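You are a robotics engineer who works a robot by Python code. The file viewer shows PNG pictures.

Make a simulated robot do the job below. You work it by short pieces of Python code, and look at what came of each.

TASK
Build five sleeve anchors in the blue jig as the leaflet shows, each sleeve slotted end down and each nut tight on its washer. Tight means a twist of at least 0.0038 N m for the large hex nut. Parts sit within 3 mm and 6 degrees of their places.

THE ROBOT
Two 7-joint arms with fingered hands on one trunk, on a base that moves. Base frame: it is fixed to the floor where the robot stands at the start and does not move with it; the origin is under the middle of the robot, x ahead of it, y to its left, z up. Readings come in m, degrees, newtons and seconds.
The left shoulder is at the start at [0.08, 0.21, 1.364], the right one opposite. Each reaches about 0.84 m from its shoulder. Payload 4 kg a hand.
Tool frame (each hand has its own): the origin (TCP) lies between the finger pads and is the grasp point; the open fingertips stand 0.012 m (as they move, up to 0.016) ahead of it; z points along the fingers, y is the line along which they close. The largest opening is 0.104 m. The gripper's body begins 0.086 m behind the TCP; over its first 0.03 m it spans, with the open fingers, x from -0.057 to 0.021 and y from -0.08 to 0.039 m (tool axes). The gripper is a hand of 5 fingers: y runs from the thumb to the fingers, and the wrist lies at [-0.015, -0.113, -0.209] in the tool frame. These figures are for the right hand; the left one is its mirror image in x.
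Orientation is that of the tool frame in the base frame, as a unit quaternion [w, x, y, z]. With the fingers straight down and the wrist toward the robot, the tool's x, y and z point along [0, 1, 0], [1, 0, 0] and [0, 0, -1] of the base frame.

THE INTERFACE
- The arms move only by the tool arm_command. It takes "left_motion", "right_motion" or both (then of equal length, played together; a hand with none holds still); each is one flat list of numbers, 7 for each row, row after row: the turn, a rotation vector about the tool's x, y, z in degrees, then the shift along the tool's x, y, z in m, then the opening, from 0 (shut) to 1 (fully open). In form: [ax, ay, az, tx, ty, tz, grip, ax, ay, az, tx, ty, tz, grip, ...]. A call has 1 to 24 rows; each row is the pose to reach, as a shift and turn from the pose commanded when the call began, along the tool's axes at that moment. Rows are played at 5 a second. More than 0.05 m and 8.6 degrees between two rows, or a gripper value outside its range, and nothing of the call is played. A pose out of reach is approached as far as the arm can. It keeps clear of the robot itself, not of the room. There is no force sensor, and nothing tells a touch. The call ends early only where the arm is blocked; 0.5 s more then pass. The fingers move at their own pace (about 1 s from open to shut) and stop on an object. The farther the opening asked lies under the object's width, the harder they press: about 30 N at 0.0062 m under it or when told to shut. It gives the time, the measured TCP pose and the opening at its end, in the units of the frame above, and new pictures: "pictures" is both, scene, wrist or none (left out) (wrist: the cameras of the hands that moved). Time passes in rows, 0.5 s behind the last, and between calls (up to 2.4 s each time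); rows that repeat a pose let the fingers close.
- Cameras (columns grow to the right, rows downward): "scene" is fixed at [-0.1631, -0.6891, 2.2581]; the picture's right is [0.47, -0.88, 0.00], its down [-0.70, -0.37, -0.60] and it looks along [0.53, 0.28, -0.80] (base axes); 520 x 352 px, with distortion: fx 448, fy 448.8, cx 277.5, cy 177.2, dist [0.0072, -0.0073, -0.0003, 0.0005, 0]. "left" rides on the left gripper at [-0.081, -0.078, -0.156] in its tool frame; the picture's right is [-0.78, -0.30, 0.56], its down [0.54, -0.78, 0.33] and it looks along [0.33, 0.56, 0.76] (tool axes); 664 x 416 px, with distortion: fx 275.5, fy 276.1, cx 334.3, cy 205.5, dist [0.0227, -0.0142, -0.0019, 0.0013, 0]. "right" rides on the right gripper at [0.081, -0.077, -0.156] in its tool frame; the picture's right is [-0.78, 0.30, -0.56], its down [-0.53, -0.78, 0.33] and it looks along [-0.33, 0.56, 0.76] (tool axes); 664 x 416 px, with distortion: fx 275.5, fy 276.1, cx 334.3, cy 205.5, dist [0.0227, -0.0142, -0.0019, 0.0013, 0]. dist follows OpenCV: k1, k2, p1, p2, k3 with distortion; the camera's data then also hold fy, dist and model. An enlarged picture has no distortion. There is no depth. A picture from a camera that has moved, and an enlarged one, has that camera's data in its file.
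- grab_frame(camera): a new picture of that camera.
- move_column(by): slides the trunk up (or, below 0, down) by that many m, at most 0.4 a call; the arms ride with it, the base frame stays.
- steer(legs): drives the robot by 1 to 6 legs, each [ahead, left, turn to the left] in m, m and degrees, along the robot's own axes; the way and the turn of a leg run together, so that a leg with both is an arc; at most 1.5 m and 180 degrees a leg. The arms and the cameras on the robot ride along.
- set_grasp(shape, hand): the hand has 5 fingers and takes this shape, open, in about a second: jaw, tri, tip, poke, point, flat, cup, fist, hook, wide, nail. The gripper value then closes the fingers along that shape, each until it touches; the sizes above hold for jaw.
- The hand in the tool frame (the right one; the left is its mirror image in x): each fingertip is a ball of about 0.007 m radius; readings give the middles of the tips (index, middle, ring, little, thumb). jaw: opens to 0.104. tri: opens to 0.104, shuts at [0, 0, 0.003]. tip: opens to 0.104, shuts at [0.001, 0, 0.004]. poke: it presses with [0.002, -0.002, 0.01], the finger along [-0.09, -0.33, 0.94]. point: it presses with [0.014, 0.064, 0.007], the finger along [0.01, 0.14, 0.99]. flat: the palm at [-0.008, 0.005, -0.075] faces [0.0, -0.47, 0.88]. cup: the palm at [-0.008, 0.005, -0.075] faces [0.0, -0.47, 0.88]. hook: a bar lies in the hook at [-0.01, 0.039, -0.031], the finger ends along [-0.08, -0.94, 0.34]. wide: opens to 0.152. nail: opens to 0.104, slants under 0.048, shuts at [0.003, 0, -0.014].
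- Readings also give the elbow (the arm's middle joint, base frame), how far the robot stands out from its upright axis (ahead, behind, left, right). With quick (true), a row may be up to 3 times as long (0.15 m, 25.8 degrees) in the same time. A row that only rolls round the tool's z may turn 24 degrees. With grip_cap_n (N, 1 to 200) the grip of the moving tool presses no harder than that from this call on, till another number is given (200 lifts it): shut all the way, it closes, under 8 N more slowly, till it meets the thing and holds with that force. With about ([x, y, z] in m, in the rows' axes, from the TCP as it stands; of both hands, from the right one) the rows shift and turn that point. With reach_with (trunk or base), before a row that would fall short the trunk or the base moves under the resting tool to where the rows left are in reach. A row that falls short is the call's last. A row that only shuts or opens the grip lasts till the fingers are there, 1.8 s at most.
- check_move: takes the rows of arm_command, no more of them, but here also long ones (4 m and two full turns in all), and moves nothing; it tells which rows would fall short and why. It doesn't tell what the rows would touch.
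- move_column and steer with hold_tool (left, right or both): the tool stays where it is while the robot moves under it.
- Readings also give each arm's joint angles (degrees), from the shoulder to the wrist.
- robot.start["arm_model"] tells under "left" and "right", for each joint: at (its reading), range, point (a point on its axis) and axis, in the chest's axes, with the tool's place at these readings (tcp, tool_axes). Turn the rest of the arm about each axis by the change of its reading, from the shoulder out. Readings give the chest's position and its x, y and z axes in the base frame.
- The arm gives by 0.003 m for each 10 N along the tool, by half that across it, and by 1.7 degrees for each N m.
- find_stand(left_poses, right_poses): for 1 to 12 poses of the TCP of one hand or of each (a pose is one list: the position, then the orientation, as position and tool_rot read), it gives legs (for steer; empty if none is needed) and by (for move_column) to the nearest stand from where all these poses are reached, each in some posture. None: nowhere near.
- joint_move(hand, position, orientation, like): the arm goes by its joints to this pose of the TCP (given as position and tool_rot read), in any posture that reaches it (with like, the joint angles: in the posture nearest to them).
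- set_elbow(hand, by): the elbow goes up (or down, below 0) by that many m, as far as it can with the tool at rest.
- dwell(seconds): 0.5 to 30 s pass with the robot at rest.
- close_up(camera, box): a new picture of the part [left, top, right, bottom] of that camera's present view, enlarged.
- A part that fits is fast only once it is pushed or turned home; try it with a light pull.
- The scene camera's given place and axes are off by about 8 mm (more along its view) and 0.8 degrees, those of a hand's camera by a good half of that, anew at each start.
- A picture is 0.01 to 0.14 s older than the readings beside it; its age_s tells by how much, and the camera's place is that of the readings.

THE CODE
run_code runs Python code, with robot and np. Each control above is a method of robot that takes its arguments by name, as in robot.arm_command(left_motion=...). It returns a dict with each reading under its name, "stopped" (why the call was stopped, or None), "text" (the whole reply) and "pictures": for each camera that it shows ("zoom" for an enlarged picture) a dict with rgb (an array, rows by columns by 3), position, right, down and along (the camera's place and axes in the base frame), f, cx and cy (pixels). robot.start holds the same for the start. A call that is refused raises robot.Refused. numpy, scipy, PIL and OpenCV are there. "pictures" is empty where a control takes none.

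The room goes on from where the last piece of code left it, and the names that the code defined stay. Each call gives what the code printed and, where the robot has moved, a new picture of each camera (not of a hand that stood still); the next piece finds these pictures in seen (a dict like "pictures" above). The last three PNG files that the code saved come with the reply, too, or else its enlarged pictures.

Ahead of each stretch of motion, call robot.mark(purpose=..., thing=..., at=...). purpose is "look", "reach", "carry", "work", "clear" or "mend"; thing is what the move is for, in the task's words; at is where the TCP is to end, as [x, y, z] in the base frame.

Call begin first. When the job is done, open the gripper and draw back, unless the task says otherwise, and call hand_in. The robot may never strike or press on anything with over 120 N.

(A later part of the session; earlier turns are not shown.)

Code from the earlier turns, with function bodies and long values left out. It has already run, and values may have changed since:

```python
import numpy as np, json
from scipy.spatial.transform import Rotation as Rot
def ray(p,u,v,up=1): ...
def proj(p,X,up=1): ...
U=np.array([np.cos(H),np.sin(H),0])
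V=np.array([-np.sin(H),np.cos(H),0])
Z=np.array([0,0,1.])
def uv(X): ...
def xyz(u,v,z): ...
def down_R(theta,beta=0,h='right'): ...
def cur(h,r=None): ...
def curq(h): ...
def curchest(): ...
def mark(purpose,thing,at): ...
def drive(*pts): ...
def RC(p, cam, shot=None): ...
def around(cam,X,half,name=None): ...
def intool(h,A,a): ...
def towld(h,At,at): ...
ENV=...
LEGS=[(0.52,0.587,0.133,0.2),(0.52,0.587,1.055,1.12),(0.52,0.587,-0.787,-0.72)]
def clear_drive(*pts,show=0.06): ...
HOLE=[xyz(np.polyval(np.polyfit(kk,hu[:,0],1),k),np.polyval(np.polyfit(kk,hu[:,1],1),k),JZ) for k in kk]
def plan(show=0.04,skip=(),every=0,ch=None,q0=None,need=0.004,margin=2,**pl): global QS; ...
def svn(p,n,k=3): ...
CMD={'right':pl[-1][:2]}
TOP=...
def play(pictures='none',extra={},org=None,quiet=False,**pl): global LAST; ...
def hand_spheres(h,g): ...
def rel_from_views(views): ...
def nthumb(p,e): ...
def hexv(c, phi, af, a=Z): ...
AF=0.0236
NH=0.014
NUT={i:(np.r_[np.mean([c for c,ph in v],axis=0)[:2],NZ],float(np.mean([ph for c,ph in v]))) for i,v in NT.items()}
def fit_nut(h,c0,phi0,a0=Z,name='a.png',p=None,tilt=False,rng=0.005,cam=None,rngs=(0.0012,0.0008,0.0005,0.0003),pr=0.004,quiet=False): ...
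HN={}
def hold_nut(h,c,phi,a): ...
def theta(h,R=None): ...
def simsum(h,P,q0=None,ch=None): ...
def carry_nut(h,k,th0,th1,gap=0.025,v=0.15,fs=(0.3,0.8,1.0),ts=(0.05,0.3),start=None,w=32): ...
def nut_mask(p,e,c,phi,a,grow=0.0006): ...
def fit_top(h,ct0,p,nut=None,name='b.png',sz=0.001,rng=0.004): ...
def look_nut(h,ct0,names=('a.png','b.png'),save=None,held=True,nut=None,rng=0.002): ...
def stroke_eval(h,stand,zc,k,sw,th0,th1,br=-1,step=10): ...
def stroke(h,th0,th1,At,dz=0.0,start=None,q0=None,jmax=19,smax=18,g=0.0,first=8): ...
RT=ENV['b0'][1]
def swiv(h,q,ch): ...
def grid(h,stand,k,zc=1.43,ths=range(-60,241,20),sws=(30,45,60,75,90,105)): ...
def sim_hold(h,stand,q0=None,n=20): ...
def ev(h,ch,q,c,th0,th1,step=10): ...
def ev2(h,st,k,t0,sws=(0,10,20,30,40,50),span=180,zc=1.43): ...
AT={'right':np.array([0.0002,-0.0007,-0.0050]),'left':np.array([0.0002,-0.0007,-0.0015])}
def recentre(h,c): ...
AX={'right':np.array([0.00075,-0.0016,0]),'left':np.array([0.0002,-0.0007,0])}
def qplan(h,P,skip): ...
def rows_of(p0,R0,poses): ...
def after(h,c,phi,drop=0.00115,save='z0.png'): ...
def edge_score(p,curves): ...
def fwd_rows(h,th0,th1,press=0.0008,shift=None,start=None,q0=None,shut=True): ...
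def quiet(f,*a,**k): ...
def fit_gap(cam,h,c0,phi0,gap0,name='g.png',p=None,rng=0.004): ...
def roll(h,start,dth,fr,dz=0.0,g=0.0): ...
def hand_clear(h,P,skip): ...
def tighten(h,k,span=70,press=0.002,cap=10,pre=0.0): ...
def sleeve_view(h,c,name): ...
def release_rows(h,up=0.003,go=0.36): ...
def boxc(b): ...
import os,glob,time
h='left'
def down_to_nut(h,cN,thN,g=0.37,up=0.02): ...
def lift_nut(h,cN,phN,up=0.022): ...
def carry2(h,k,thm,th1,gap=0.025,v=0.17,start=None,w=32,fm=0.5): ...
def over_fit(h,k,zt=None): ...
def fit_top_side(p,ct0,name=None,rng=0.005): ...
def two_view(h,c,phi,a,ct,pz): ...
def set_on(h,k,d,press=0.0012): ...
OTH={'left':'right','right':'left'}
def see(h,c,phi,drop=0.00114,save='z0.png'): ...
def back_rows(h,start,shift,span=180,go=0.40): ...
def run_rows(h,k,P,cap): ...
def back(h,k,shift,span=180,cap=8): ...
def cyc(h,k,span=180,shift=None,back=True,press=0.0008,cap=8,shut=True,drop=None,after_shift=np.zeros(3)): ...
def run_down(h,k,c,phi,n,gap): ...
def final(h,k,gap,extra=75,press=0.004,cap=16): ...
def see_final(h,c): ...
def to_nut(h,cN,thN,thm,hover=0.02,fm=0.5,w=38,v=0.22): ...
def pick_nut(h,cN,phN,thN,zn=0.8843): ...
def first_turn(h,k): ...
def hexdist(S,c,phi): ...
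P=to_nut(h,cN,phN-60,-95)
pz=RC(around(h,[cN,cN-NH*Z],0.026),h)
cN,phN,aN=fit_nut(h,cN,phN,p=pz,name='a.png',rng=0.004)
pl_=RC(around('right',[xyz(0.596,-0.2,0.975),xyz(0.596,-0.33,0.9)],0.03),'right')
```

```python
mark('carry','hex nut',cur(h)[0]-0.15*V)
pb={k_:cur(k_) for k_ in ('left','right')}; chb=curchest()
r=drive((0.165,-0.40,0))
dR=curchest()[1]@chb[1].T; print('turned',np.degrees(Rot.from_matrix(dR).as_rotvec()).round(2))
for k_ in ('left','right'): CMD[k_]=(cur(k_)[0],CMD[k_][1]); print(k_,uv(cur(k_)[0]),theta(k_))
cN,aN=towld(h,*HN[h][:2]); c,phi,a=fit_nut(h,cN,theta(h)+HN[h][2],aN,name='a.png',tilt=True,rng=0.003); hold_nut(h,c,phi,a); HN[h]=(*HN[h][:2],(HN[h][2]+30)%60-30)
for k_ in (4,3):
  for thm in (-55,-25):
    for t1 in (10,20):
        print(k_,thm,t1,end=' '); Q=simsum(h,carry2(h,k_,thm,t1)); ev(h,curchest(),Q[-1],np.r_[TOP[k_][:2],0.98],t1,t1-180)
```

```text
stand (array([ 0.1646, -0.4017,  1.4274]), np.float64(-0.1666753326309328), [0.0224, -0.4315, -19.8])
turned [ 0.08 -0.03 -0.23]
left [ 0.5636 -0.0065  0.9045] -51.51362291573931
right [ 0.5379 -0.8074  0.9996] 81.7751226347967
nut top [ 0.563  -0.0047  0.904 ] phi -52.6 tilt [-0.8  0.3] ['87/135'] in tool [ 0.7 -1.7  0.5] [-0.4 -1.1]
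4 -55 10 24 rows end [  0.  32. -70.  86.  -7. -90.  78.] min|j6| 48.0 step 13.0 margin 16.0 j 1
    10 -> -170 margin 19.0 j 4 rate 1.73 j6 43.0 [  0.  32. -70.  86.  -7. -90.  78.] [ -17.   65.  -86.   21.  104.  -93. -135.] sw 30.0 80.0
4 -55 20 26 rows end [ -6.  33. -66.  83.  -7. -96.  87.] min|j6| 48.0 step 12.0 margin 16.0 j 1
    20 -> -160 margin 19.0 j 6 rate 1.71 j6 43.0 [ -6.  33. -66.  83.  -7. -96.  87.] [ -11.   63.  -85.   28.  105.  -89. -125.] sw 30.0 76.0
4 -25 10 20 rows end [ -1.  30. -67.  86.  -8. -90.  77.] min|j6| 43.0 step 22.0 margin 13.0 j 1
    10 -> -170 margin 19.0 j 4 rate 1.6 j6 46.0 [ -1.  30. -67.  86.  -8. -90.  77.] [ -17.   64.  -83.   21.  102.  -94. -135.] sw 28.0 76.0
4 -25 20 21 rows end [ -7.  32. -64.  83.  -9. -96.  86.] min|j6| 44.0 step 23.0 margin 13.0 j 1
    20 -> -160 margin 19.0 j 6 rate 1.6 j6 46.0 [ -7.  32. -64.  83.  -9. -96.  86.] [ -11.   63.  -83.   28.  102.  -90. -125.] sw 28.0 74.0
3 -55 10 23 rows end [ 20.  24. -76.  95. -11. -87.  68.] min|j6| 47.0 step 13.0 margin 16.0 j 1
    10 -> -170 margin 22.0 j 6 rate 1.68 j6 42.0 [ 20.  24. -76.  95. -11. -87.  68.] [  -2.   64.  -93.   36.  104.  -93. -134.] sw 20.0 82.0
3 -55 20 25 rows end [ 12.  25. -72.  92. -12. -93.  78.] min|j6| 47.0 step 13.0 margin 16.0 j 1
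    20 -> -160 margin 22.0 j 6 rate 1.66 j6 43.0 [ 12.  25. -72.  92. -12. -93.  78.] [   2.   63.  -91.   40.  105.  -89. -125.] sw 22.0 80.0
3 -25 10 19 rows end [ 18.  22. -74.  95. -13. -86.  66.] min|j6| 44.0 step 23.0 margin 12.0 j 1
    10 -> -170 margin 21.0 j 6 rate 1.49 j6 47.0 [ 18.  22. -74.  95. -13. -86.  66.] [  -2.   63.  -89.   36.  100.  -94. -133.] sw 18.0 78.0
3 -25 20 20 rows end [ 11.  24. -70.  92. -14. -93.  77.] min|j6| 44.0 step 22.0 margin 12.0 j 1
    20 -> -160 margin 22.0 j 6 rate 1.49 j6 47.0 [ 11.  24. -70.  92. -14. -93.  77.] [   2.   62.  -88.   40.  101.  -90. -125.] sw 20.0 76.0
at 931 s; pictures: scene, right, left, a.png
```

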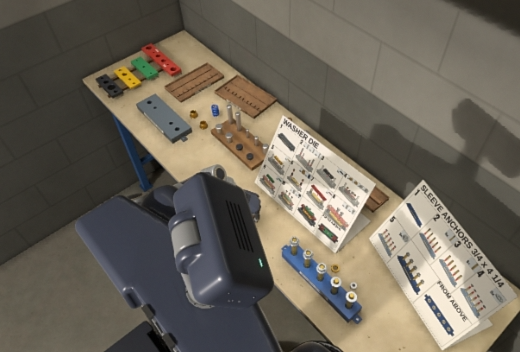

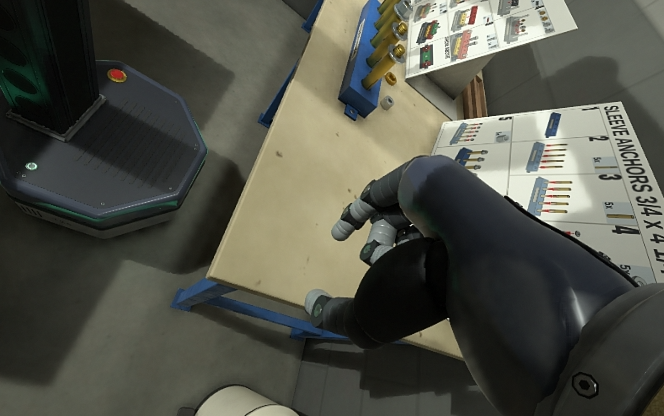

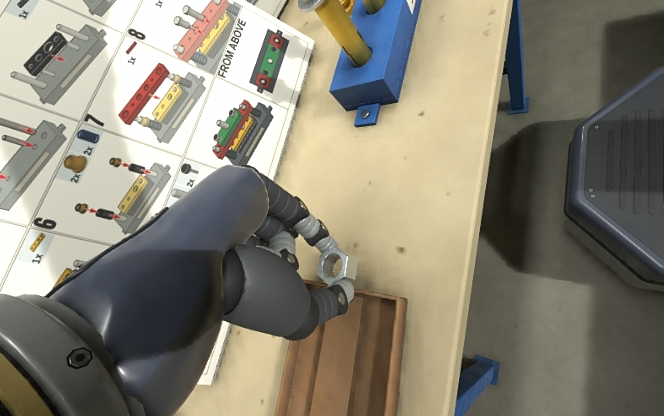

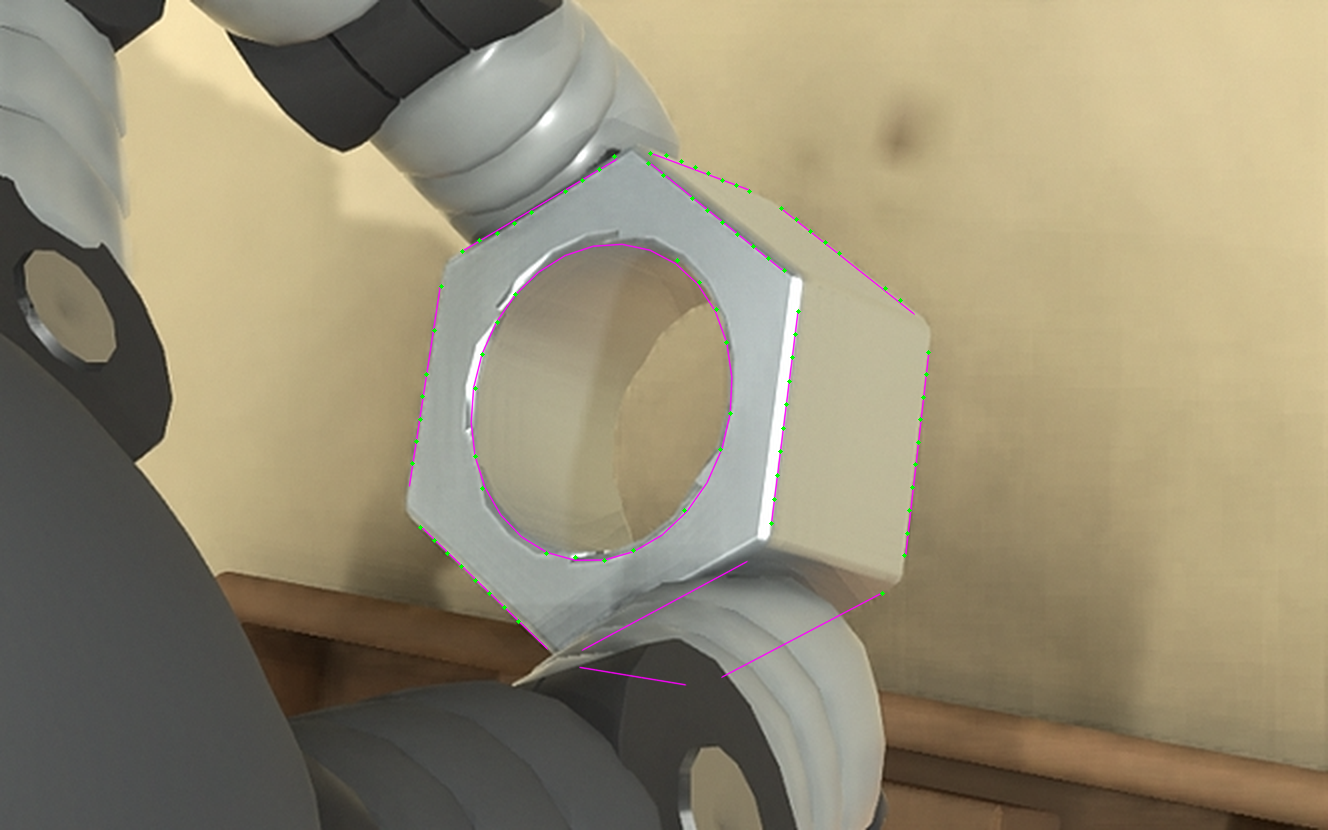

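```python
P=carry2(h,3,-45,10)
if plan(left=P,skip=('b3','w3')):
    mark('carry','hex nut',P[-1][0]); r=play(left=P,org=CMD); print('sw',swiv(h,curq(h),curchest()))
    c,phi,a,ct,pz=over_fit(h,3); os.rename('b.png','c.png')
    d=two_view(h,c,phi,a,ct,pz)
```

```text
left 22 rows; end q [ 19.  23. -76.  95. -12. -87.  67.] miss 0.0 limit margin 15.0 (j1 row 4) max step 15.0
clearance: [('left hand nuttray', 12, 0), ('left hand n0', 35, 8), ('left hand b0', 38, 8), ('left hand n2', 38, 16), ('left hand table', 38, 0), ('left hand n1', 40, 12), ('left hand b2', 40, 15)]
22 rows: every row is in reach
left at [ 0.5957 -0.3831  1.0132] off mm [-2.4  2.9 -1.3] raw off [-2.5  2.3 -1.9] deg 0.75 w 0.0153 q [20.0, 20.7, -74.8, 96.5, -13.6, -86.2, 65.1] elbow [ 0.332 -0.138  1.147]
sw 16.0
nut top [ 0.5943 -0.3832  1.0129] phi 11.0 tilt [0.9 1.1] ['87/135'] in tool [ 0.1 -1.4  0.4] [1.2 1. ]
tip [ 0.5958 -0.3835  0.9777] washer off [0.  0.6 0. ] ['51/114'] sd [0.24 0.18 0.51 0.09 0.08]
tip - nut bottom [  1.8  -0.1 -21.2]
side tip ['79/108'] [ 2.9 -0.7 -0.4 -0.4]
tip - washer top (u,v,z) mm [ -0.2   1.1 -37.3] resid [-2.2   0.82  2.3  -0.45]
tip - nut bottom [  0.1   1.4 -23.3]
at 936 s; pictures: scene, left, c.png, a.png, b.png
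```

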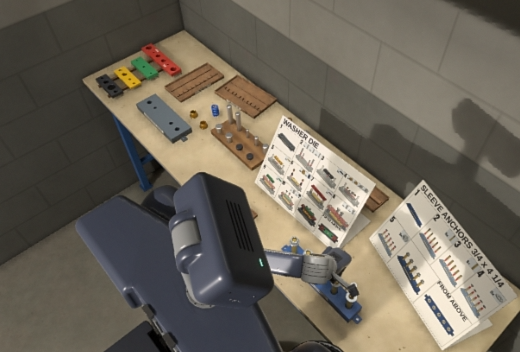

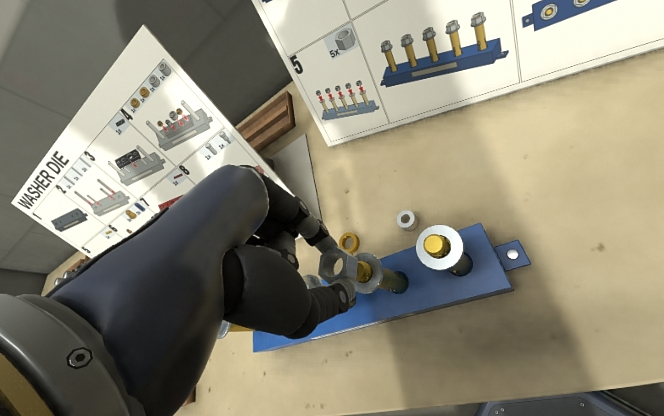

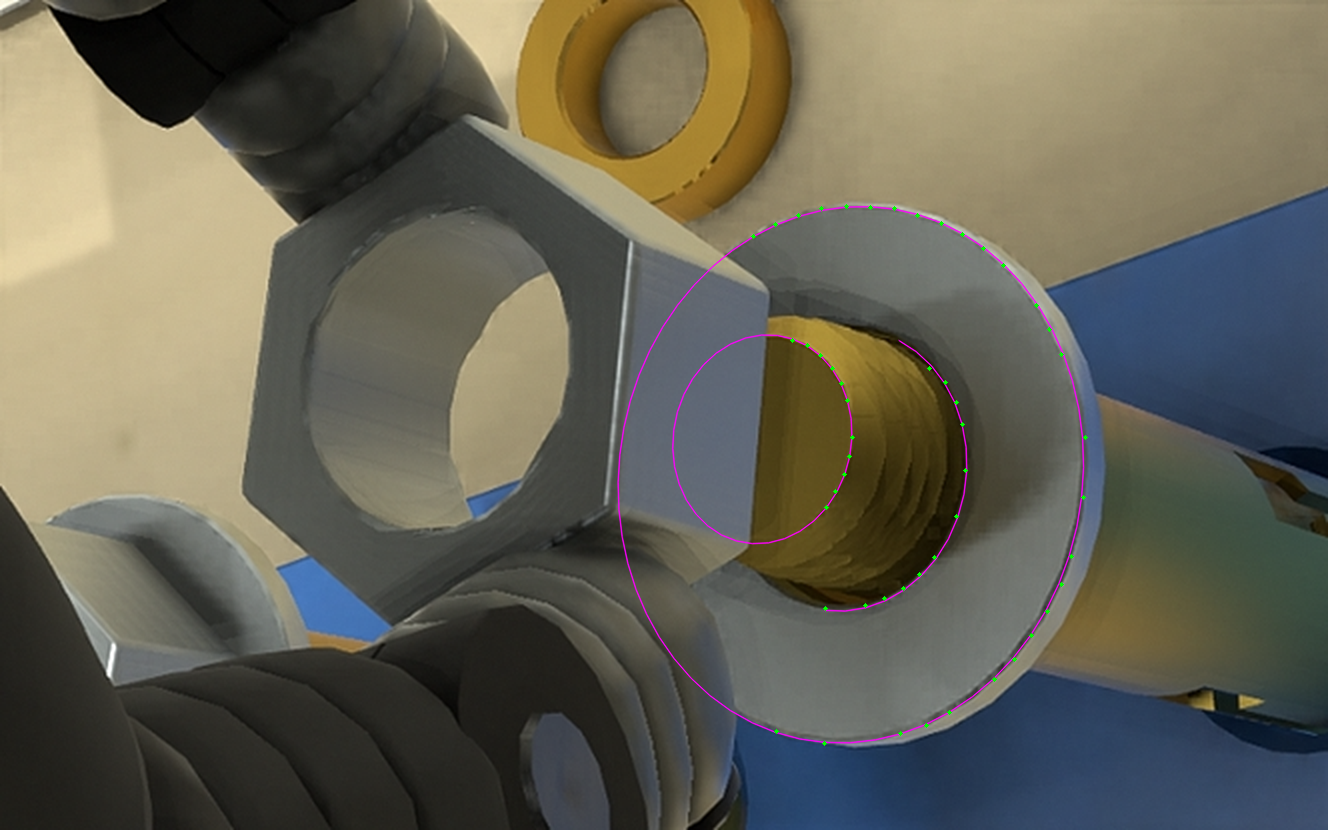

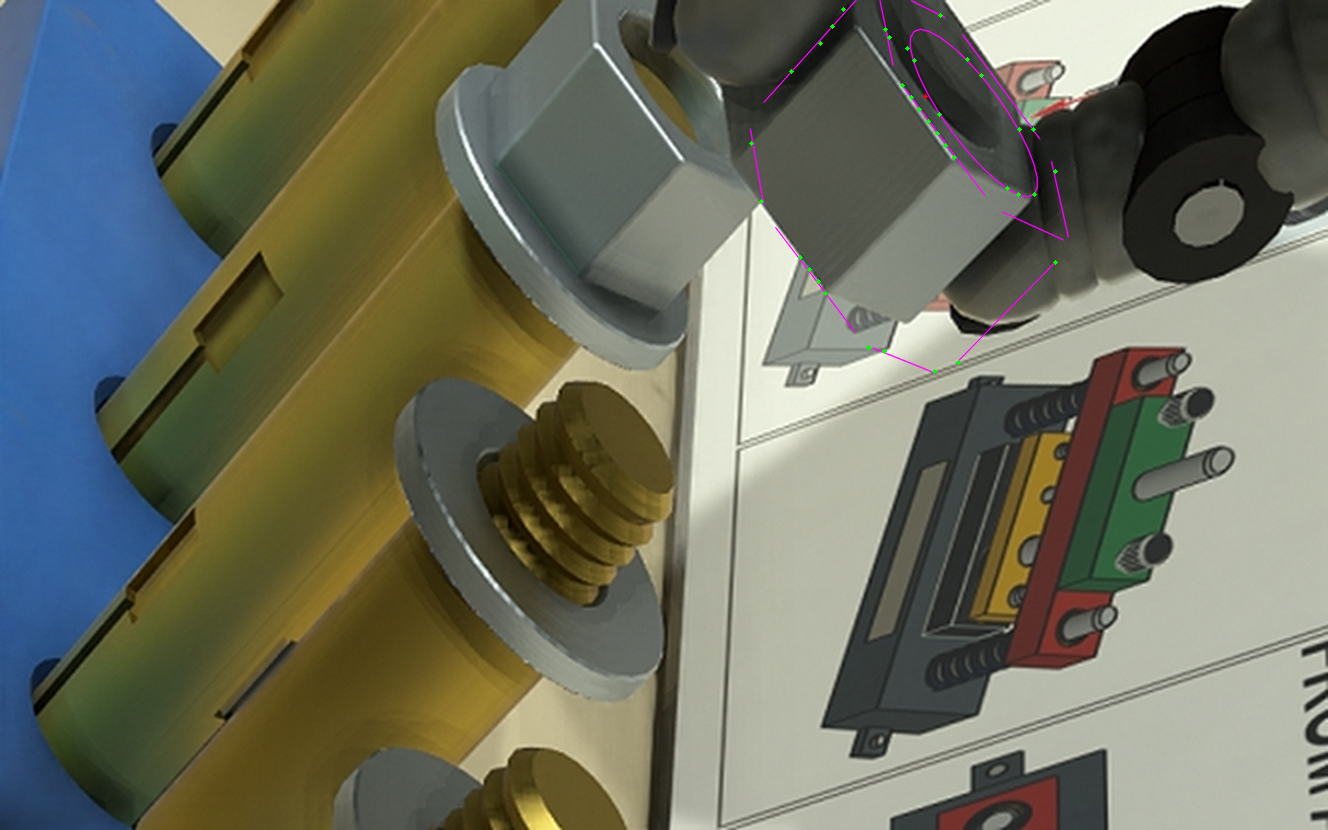

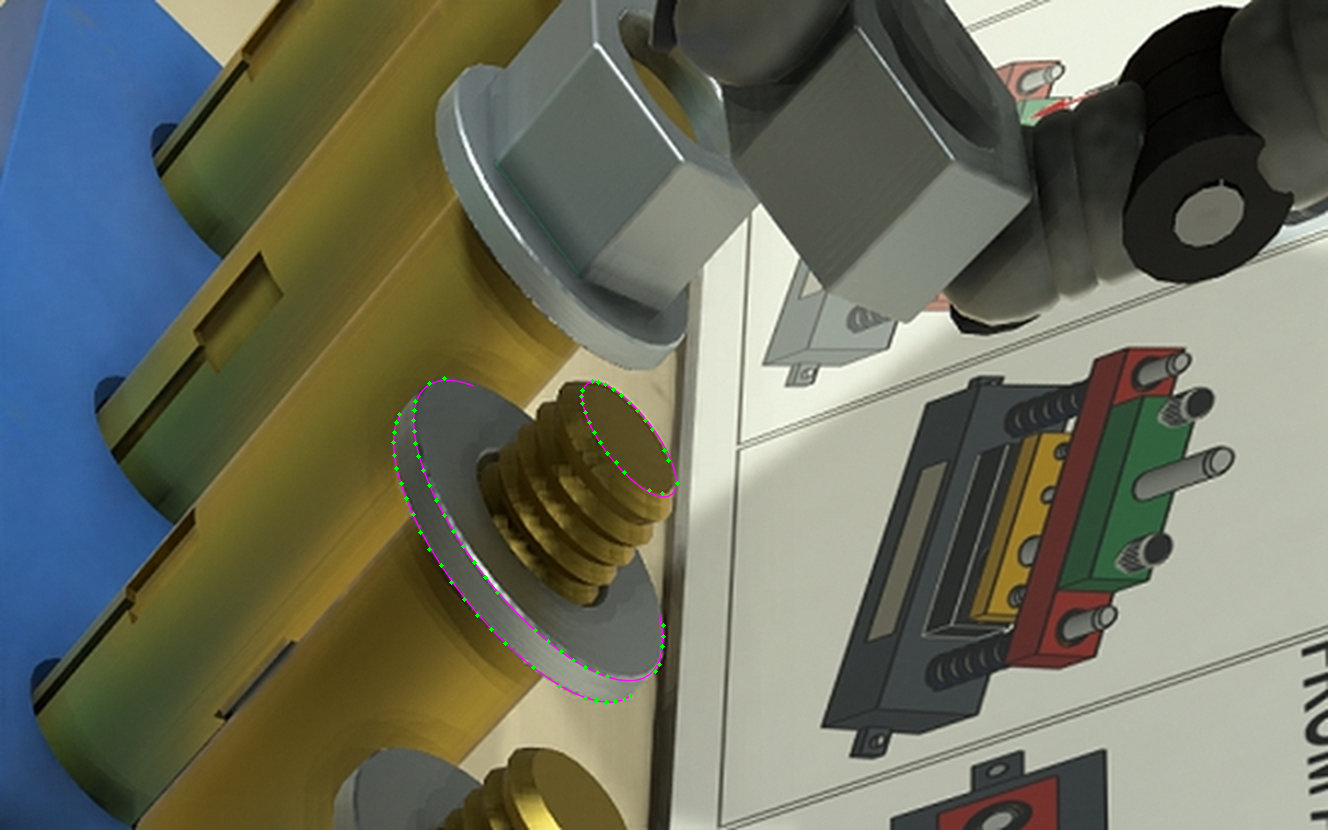

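```python
def two_view_px(h,c,phi,a,ct,pz,px):
    pr_=RC(around(OTH[h],[c,ct-0.02*Z],0.022),OTH[h]); Vt=hexv(c,phi,0.0238,a); qb=proj(pr_,Vt-NH*a,2)
    i_=np.argmax(qb[:,1]); o,dr=ray(pr_,*px,2); X=o+dr*((Vt[i_]-NH*a-o)@dr); c2=c+X-(Vt[i_]-NH*a)
    c2,ph2,a2=fit_nut(h,c2,phi,a,name='a.png',p=pr_,cam=OTH[h],rng=0,pr=0.001,rngs=(0.0008,0.0005,0.0003)); ct2=fit_top_side(pr_,ct,None,rng=0.007)
    x=rel_from_views([(pz,c,ct),(pr_,c2,ct2)]); d=x+NH*a; print('tip - nut bottom',(uv(d)*1000).round(1)); return d
d=two_view_px(h,c,phi,a,ct,pz,(908,323))
```

```text
nut top [ 0.5967 -0.3825  1.0157] phi 9.9 tilt [0.9 1.1] ['50/135'] in tool [ 0.4  1.1 -2.5] [1.2 1. ]
side tip ['80/108'] [ 2.8 -0.7 -0.4 -0.4]
tip - washer top (u,v,z) mm [  2.7   1.3 -38.4] resid [ 0.16 -0.06 -0.16  0.03]
tip - nut bottom [  3.    1.6 -24.5]
at 936 s; pictures: a.png
```

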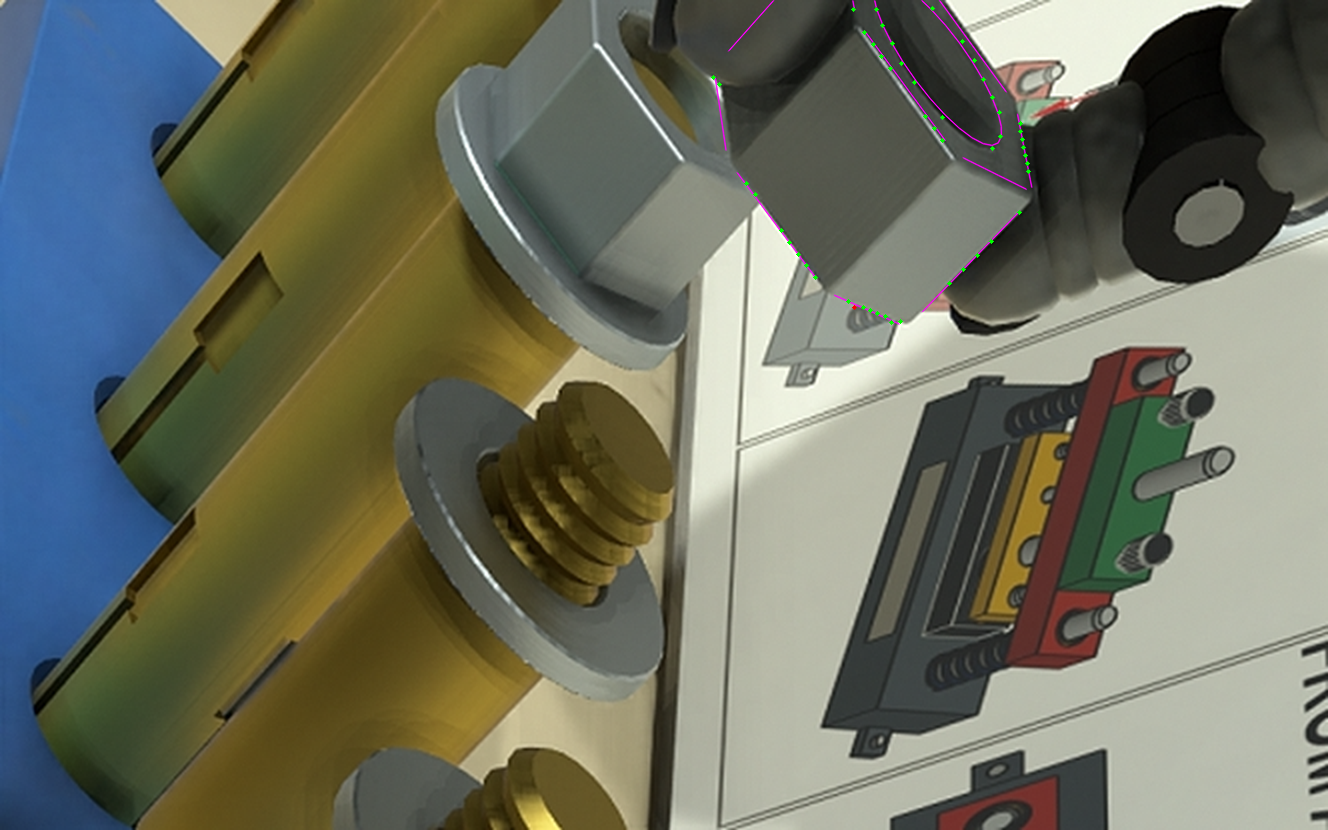

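```python
d=d-0.0003*U-0.0001*V
c,phi,a=set_on(h,3,d)
gap=fit_gap('right',h,c,phi,0.011,rng=0.008)
```

```text
left at [ 0.598  -0.3835  0.9888] off mm [-2.7  0.9 -0.1] raw off [-3.2  1.4 -2.4] deg 0.7 w 0.0159 q [21.8, 18.5, -75.8, 92.7, -15.6, -81.2, 65.6] elbow [ 0.319 -0.139  1.144]
nut top [ 0.5966 -0.3834  0.989 ] phi 10.2 tilt [-0.2  1.3] ['78/135'] in tool [ 0.4 -1.4 -0.2] [1.6 0.2]
gap 11.0 nut top [ 0.6009 -0.3757  0.9895] phi 10.3 ['137/203']
at 938 s; pictures: scene, left, z0.png, g.png
```

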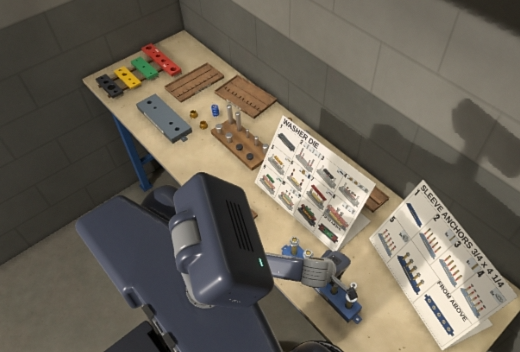

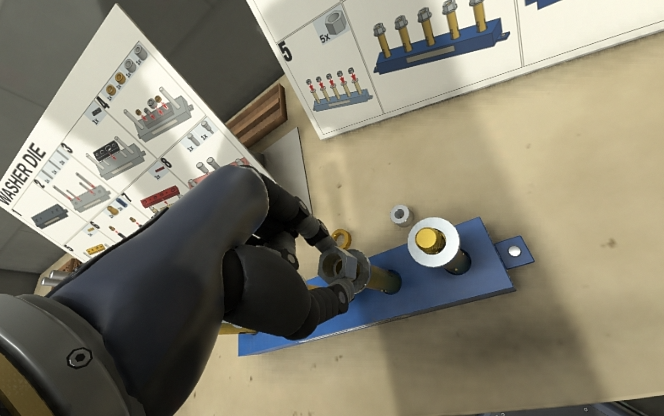

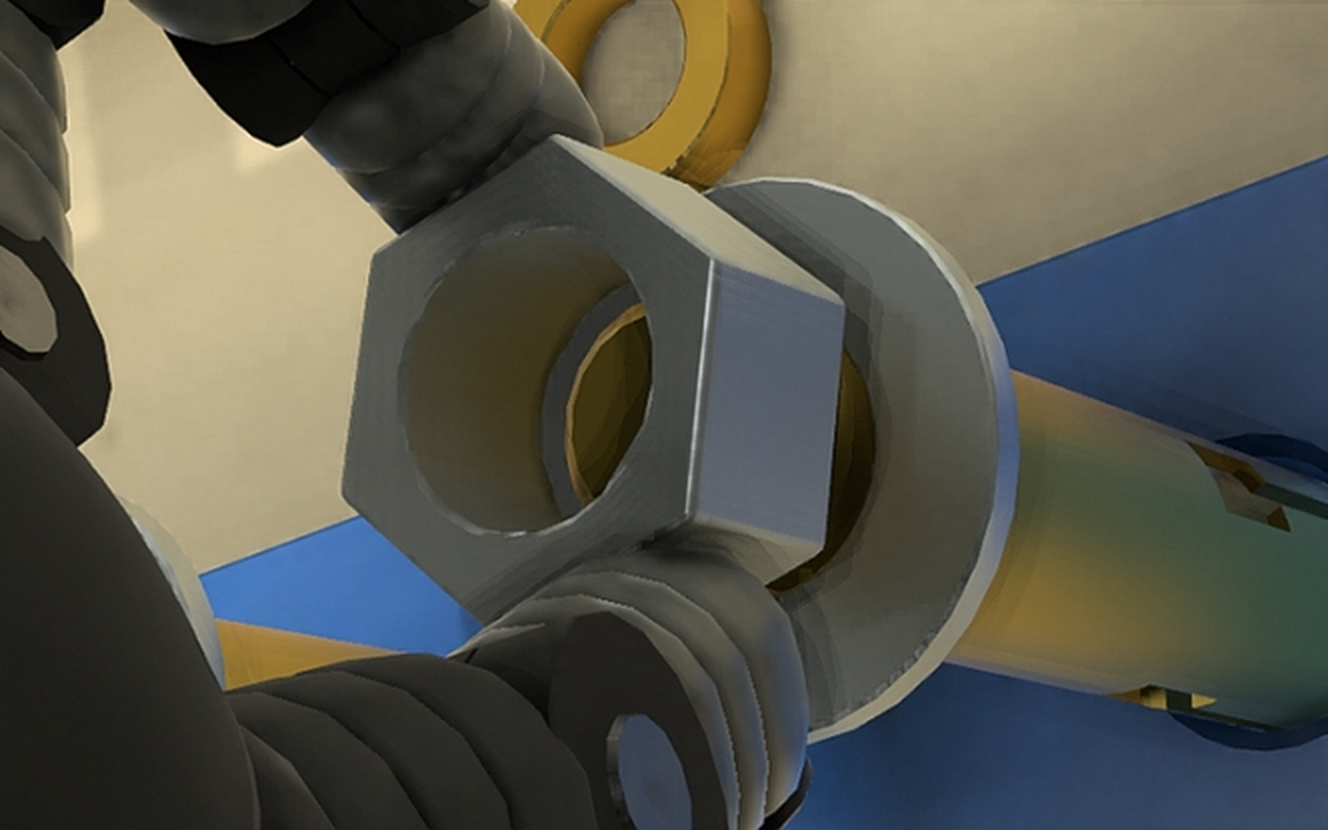

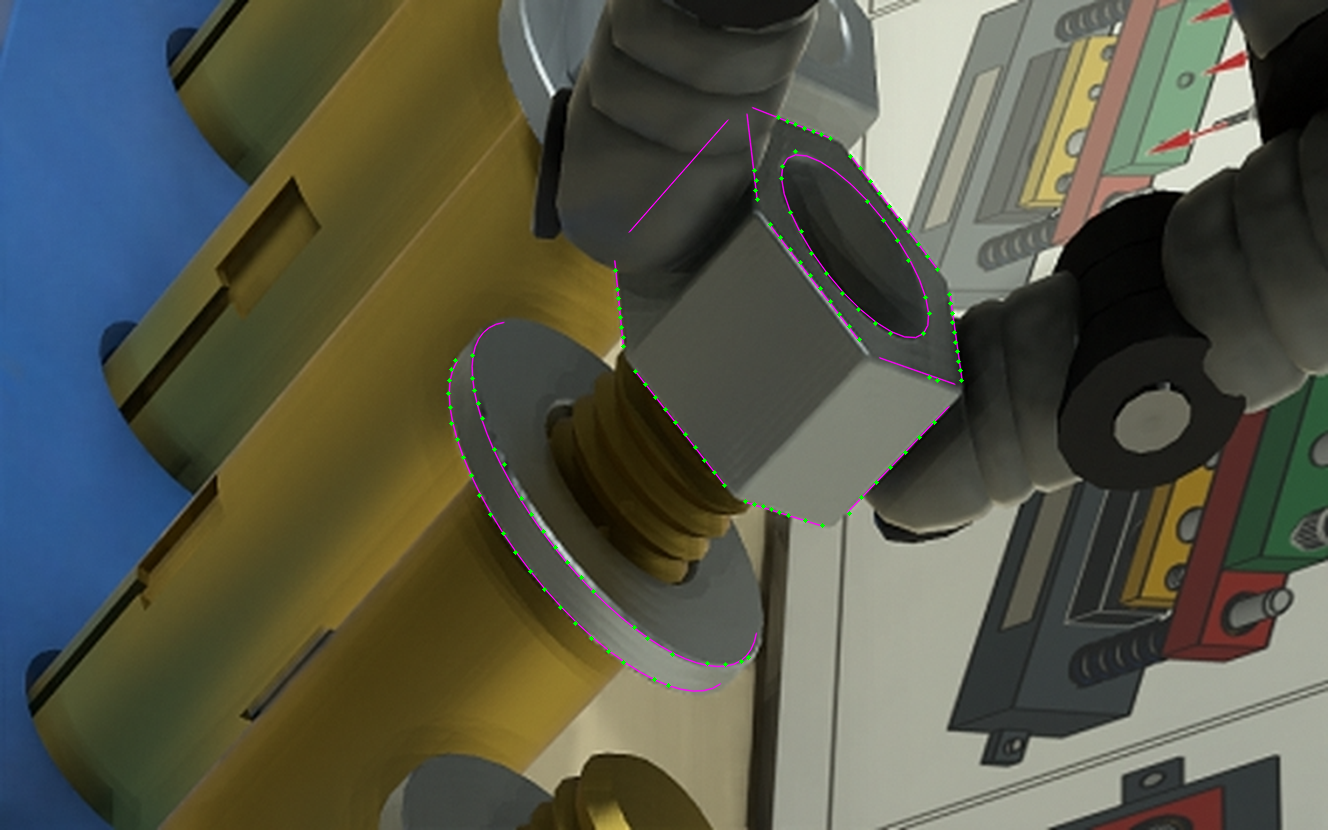

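```python
AX['left']=np.array([0.0004,-0.0012,0])
c,phi,gap=first_turn(h,3)
```

```text
11 rows 2.5 s; clear 22 n2 q [-0.3, 62.9, -88.2, 38.8, 99.1, -94.7, -132.0]
nut top [ 0.5974 -0.3804  0.9879] phi -170.5 tilt [-0.6  1.4] ['87/135'] in tool [-0.1 -1.6 -1.2] [-1.8  0.4]
gap 10.07 nut top [ 0.6011 -0.3688  0.9868] phi -169.4 ['106/203']
at 940 s; pictures: scene, left, z0.png, g.png
```

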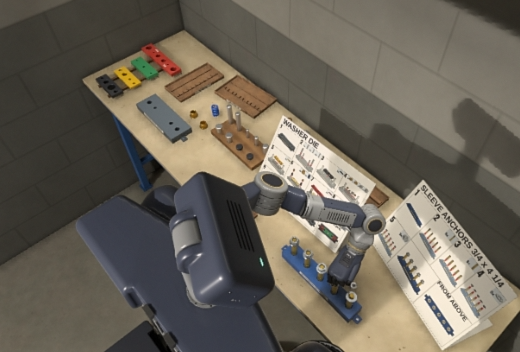

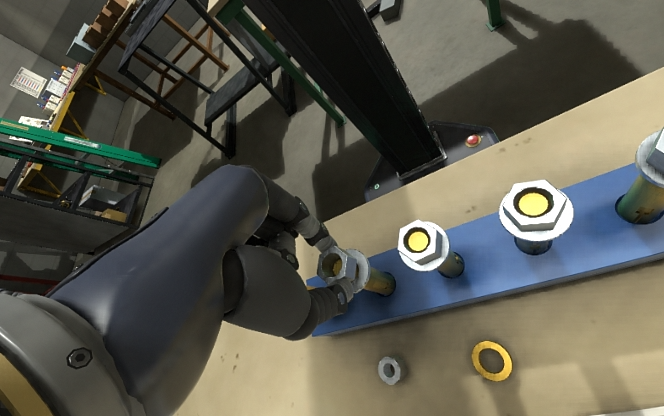

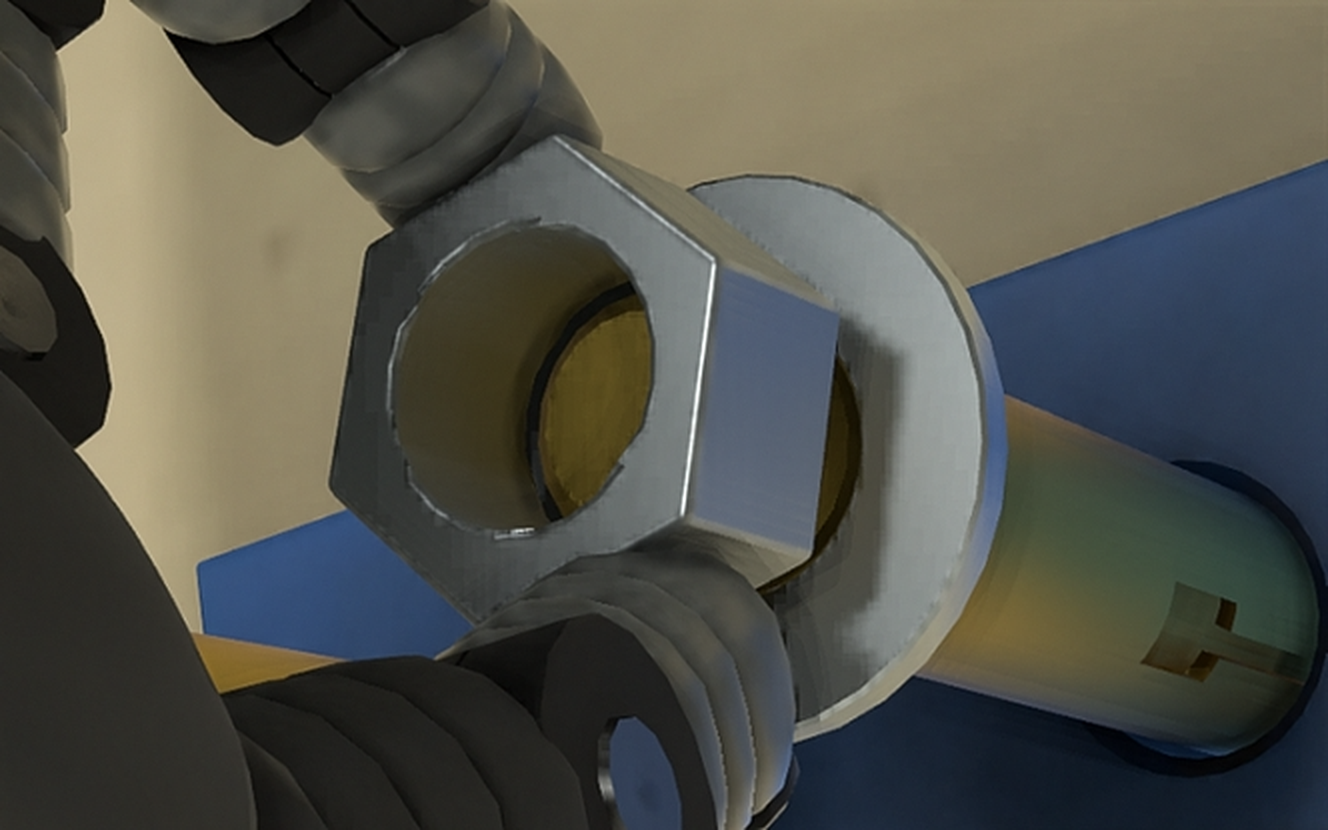

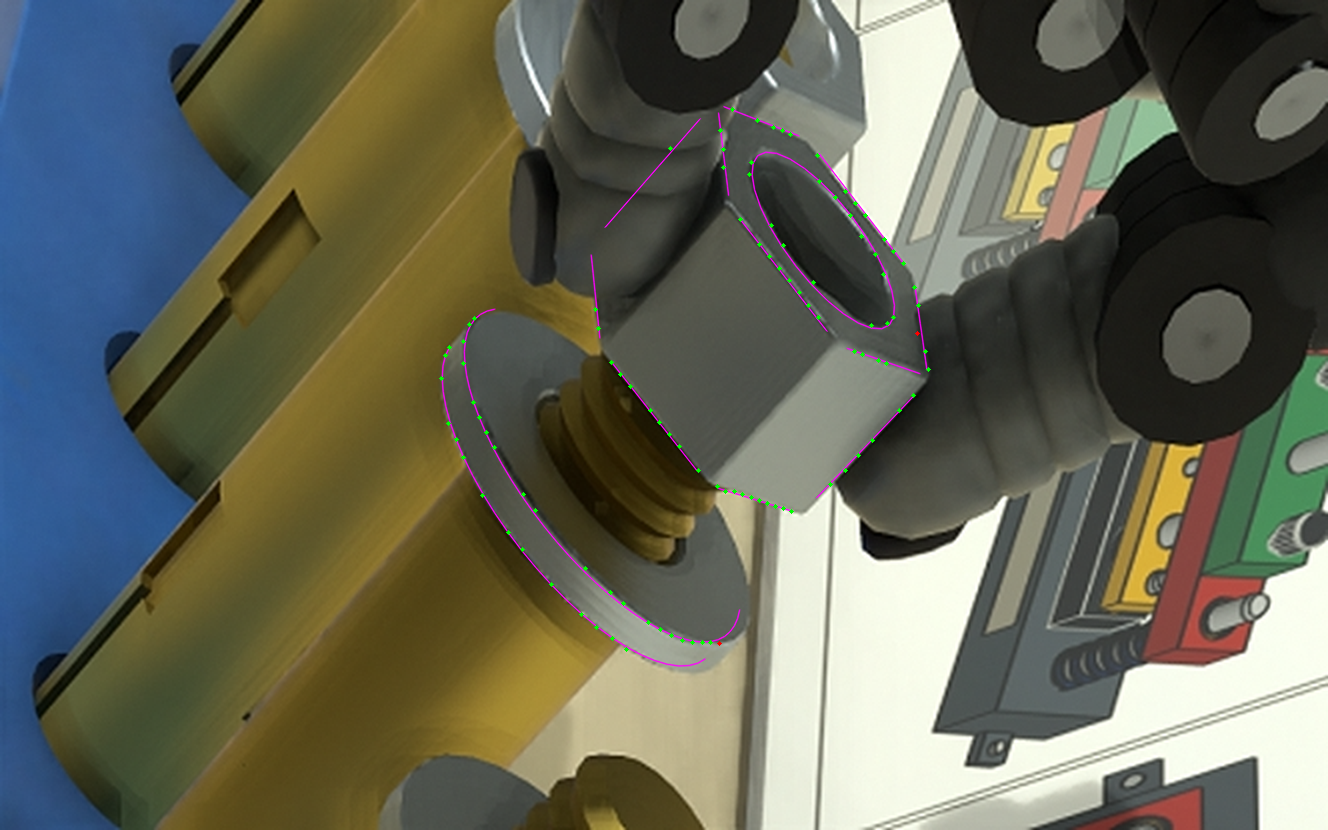

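```python
up=(AT[h]-intool(h,c,Z)[0])[2]+0.0002
if back(h,3,up*Z-0.0008*down_R(10)[:,1]):
    AX['left']=np.array([0.0004,-0.0004,0])
    c,phi=see(h,c,phi,drop=0)
    if np.linalg.norm(recentre(h,c))<0.0025: c,phi,gap=run_down(h,3,c,phi,8,0.0099)
```

```text
10 rows 4.1 s; clear 13 n2 q [21.6, 19.1, -76.7, 92.1, -15.5, -81.3, 66.7]
   nut in tool [ 0.8 -1.2 -1.1] flat -0.6 top [ 0.5965 -0.3837  0.9871]
22 rows 6.4 s; clear 12 n2 q [22.1, 19.5, -77.6, 92.2, -15.2, -81.5, 67.5]
   nut in tool [ 0.  -2.   0.2] flat -0.8 top [ 0.5955 -0.3823  0.9852]
   gap 8.63
22 rows 7.0 s; clear 12 n2 q [23.2, 19.7, -78.9, 92.2, -14.8, -80.9, 67.6]
   nut in tool [ 0.1 -1.2 -0.9] flat -1.5 top [ 0.5958 -0.3823  0.986 ]
   gap 7.45
22 rows 6.8 s; clear 11 n2 q [22.2, 19.2, -77.6, 92.0, -15.3, -81.2, 67.4]
   nut in tool [ 0.4 -0.8 -0.2] flat -2.1 top [ 0.5943 -0.3828  0.9835]
   gap 6.26
22 rows 7.0 s; clear 10 n2 q [22.6, 19.5, -78.4, 91.8, -15.1, -80.9, 67.8]
   nut in tool [ 0.6 -0.5 -0.6] flat -0.4 top [ 0.5949 -0.3831  0.9829]
   gap 5.03
22 rows 6.8 s; clear 10 n2 q [22.5, 18.6, -77.6, 91.7, -15.7, -80.3, 67.0]
   nut in tool [ 0.7 -0.6 -0.5] flat 0.8 top [ 0.5962 -0.3833  0.9812]
   gap 3.94
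22 rows 6.4 s; clear 9 n2 q [23.5, 19.0, -79.1, 91.7, -15.4, -80.2, 67.7]
   nut in tool [ 0.3 -0.2 -1. ] flat 0.5 top [ 0.5945 -0.384   0.9794]
   gap 2.81
22 rows 6.6 s; clear 9 n2 q [23.5, 18.8, -78.8, 91.4, -15.7, -79.9, 67.8]
   nut in tool [ 0.1 -1.3 -1.4] flat -0.3 top [ 0.5952 -0.3823  0.9799]
   gap 1.43
22 rows 6.8 s; clear 9 n2 q [22.7, 18.8, -78.5, 91.4, -15.9, -80.4, 68.1]
   nut in tool [0.7 0.6 0.4] flat -0.9 top [ 0.5961 -0.382   0.979 ]
   gap 0.39
at 998 s; pictures: scene, left, z0.png, g.png
```

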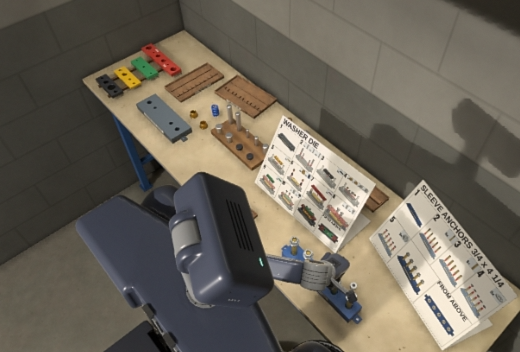

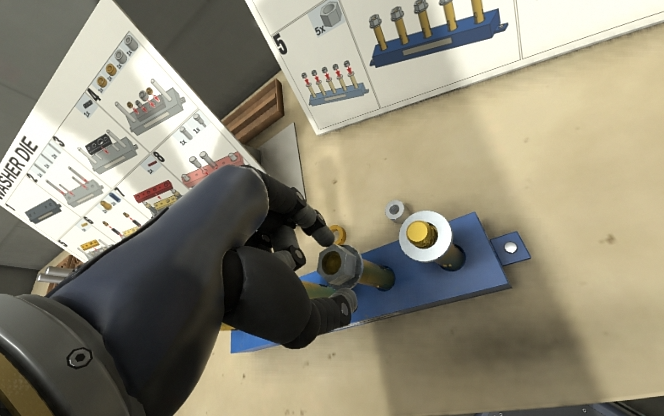

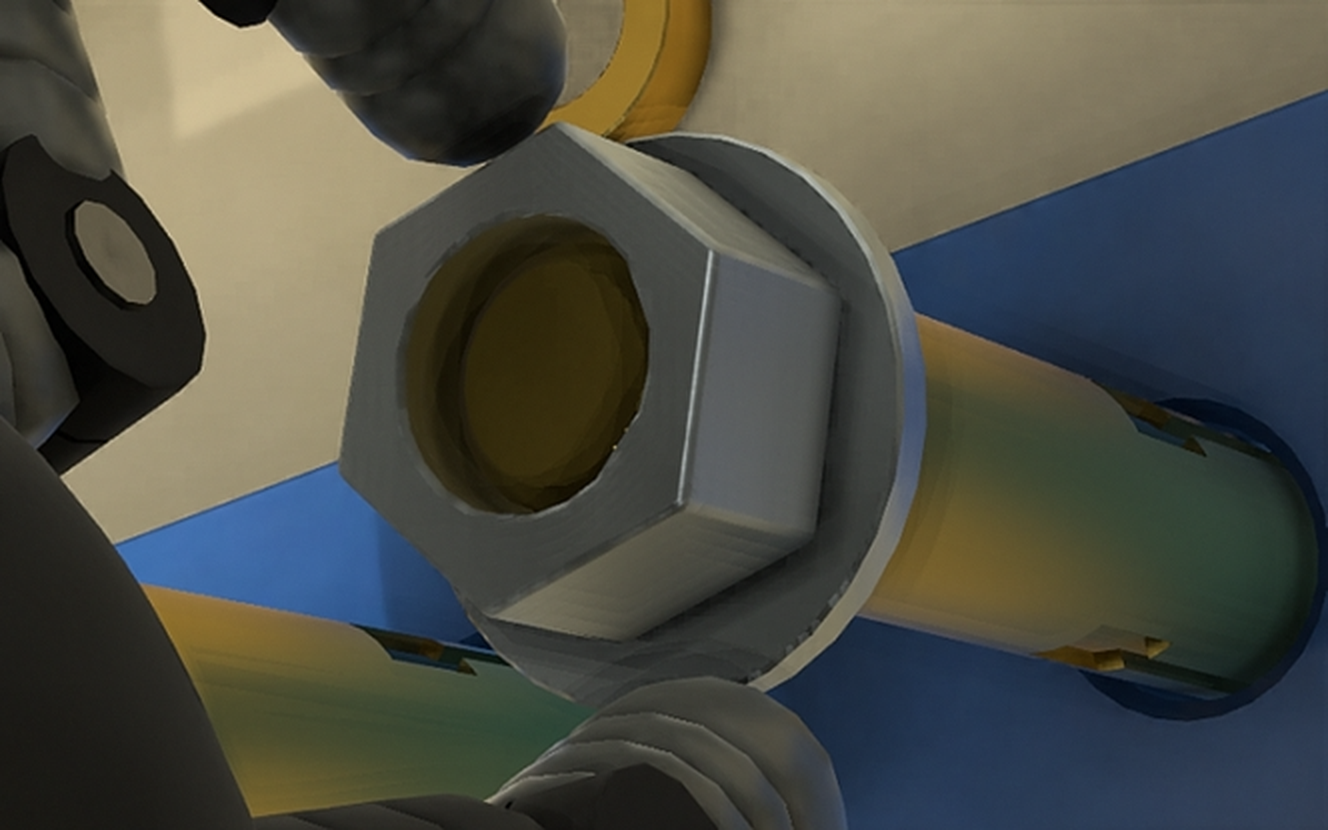

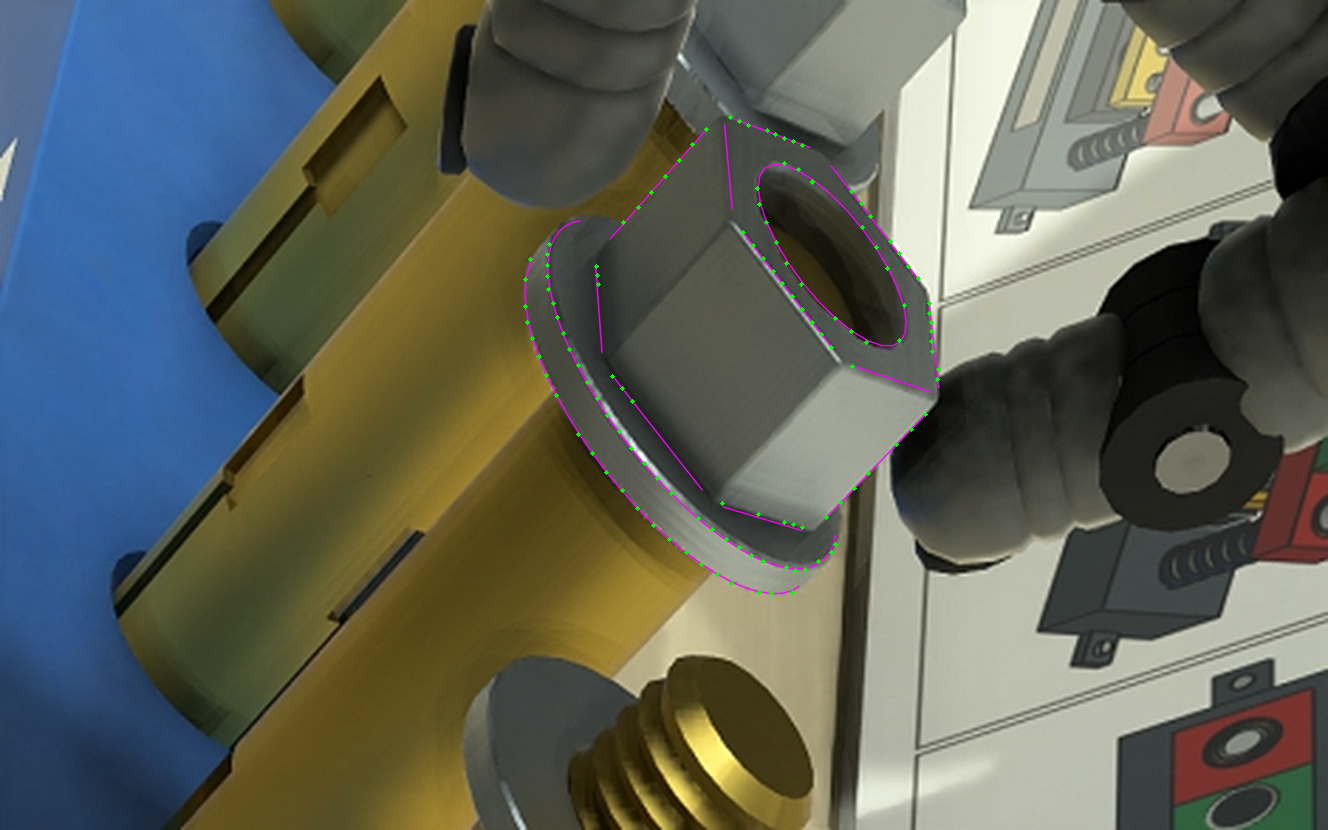

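```python
pl_=RC(around('right',[c,c-0.085*Z],0.02),'right'); svn(pl_,'z0.png',2)
if final(h,3,gap,extra=70): c,phi=see_final(h,c)
```

```text
span 131
11 rows 3.5 s; clear 15 n2 q [21.4, 57.3, -92.5, 60.3, 101.0, -68.5, -90.8]
[[-0.0007, 0.0125, 0.0032], [0.0081, -0.0016, -0.0588], [0.0252, -0.004, -0.0659], [0.0372, -0.0049, -0.0705], [-0.0032, -0.0152, 0.0017]] w 0.0186 yield mm 2.3
   nut in tool [ 0.  -0.9 -0.4] flat 7.8 top [ 0.595  -0.3818  0.9779]
at 1002 s; pictures: scene, left, z0.png, z1.png, z2.png
```

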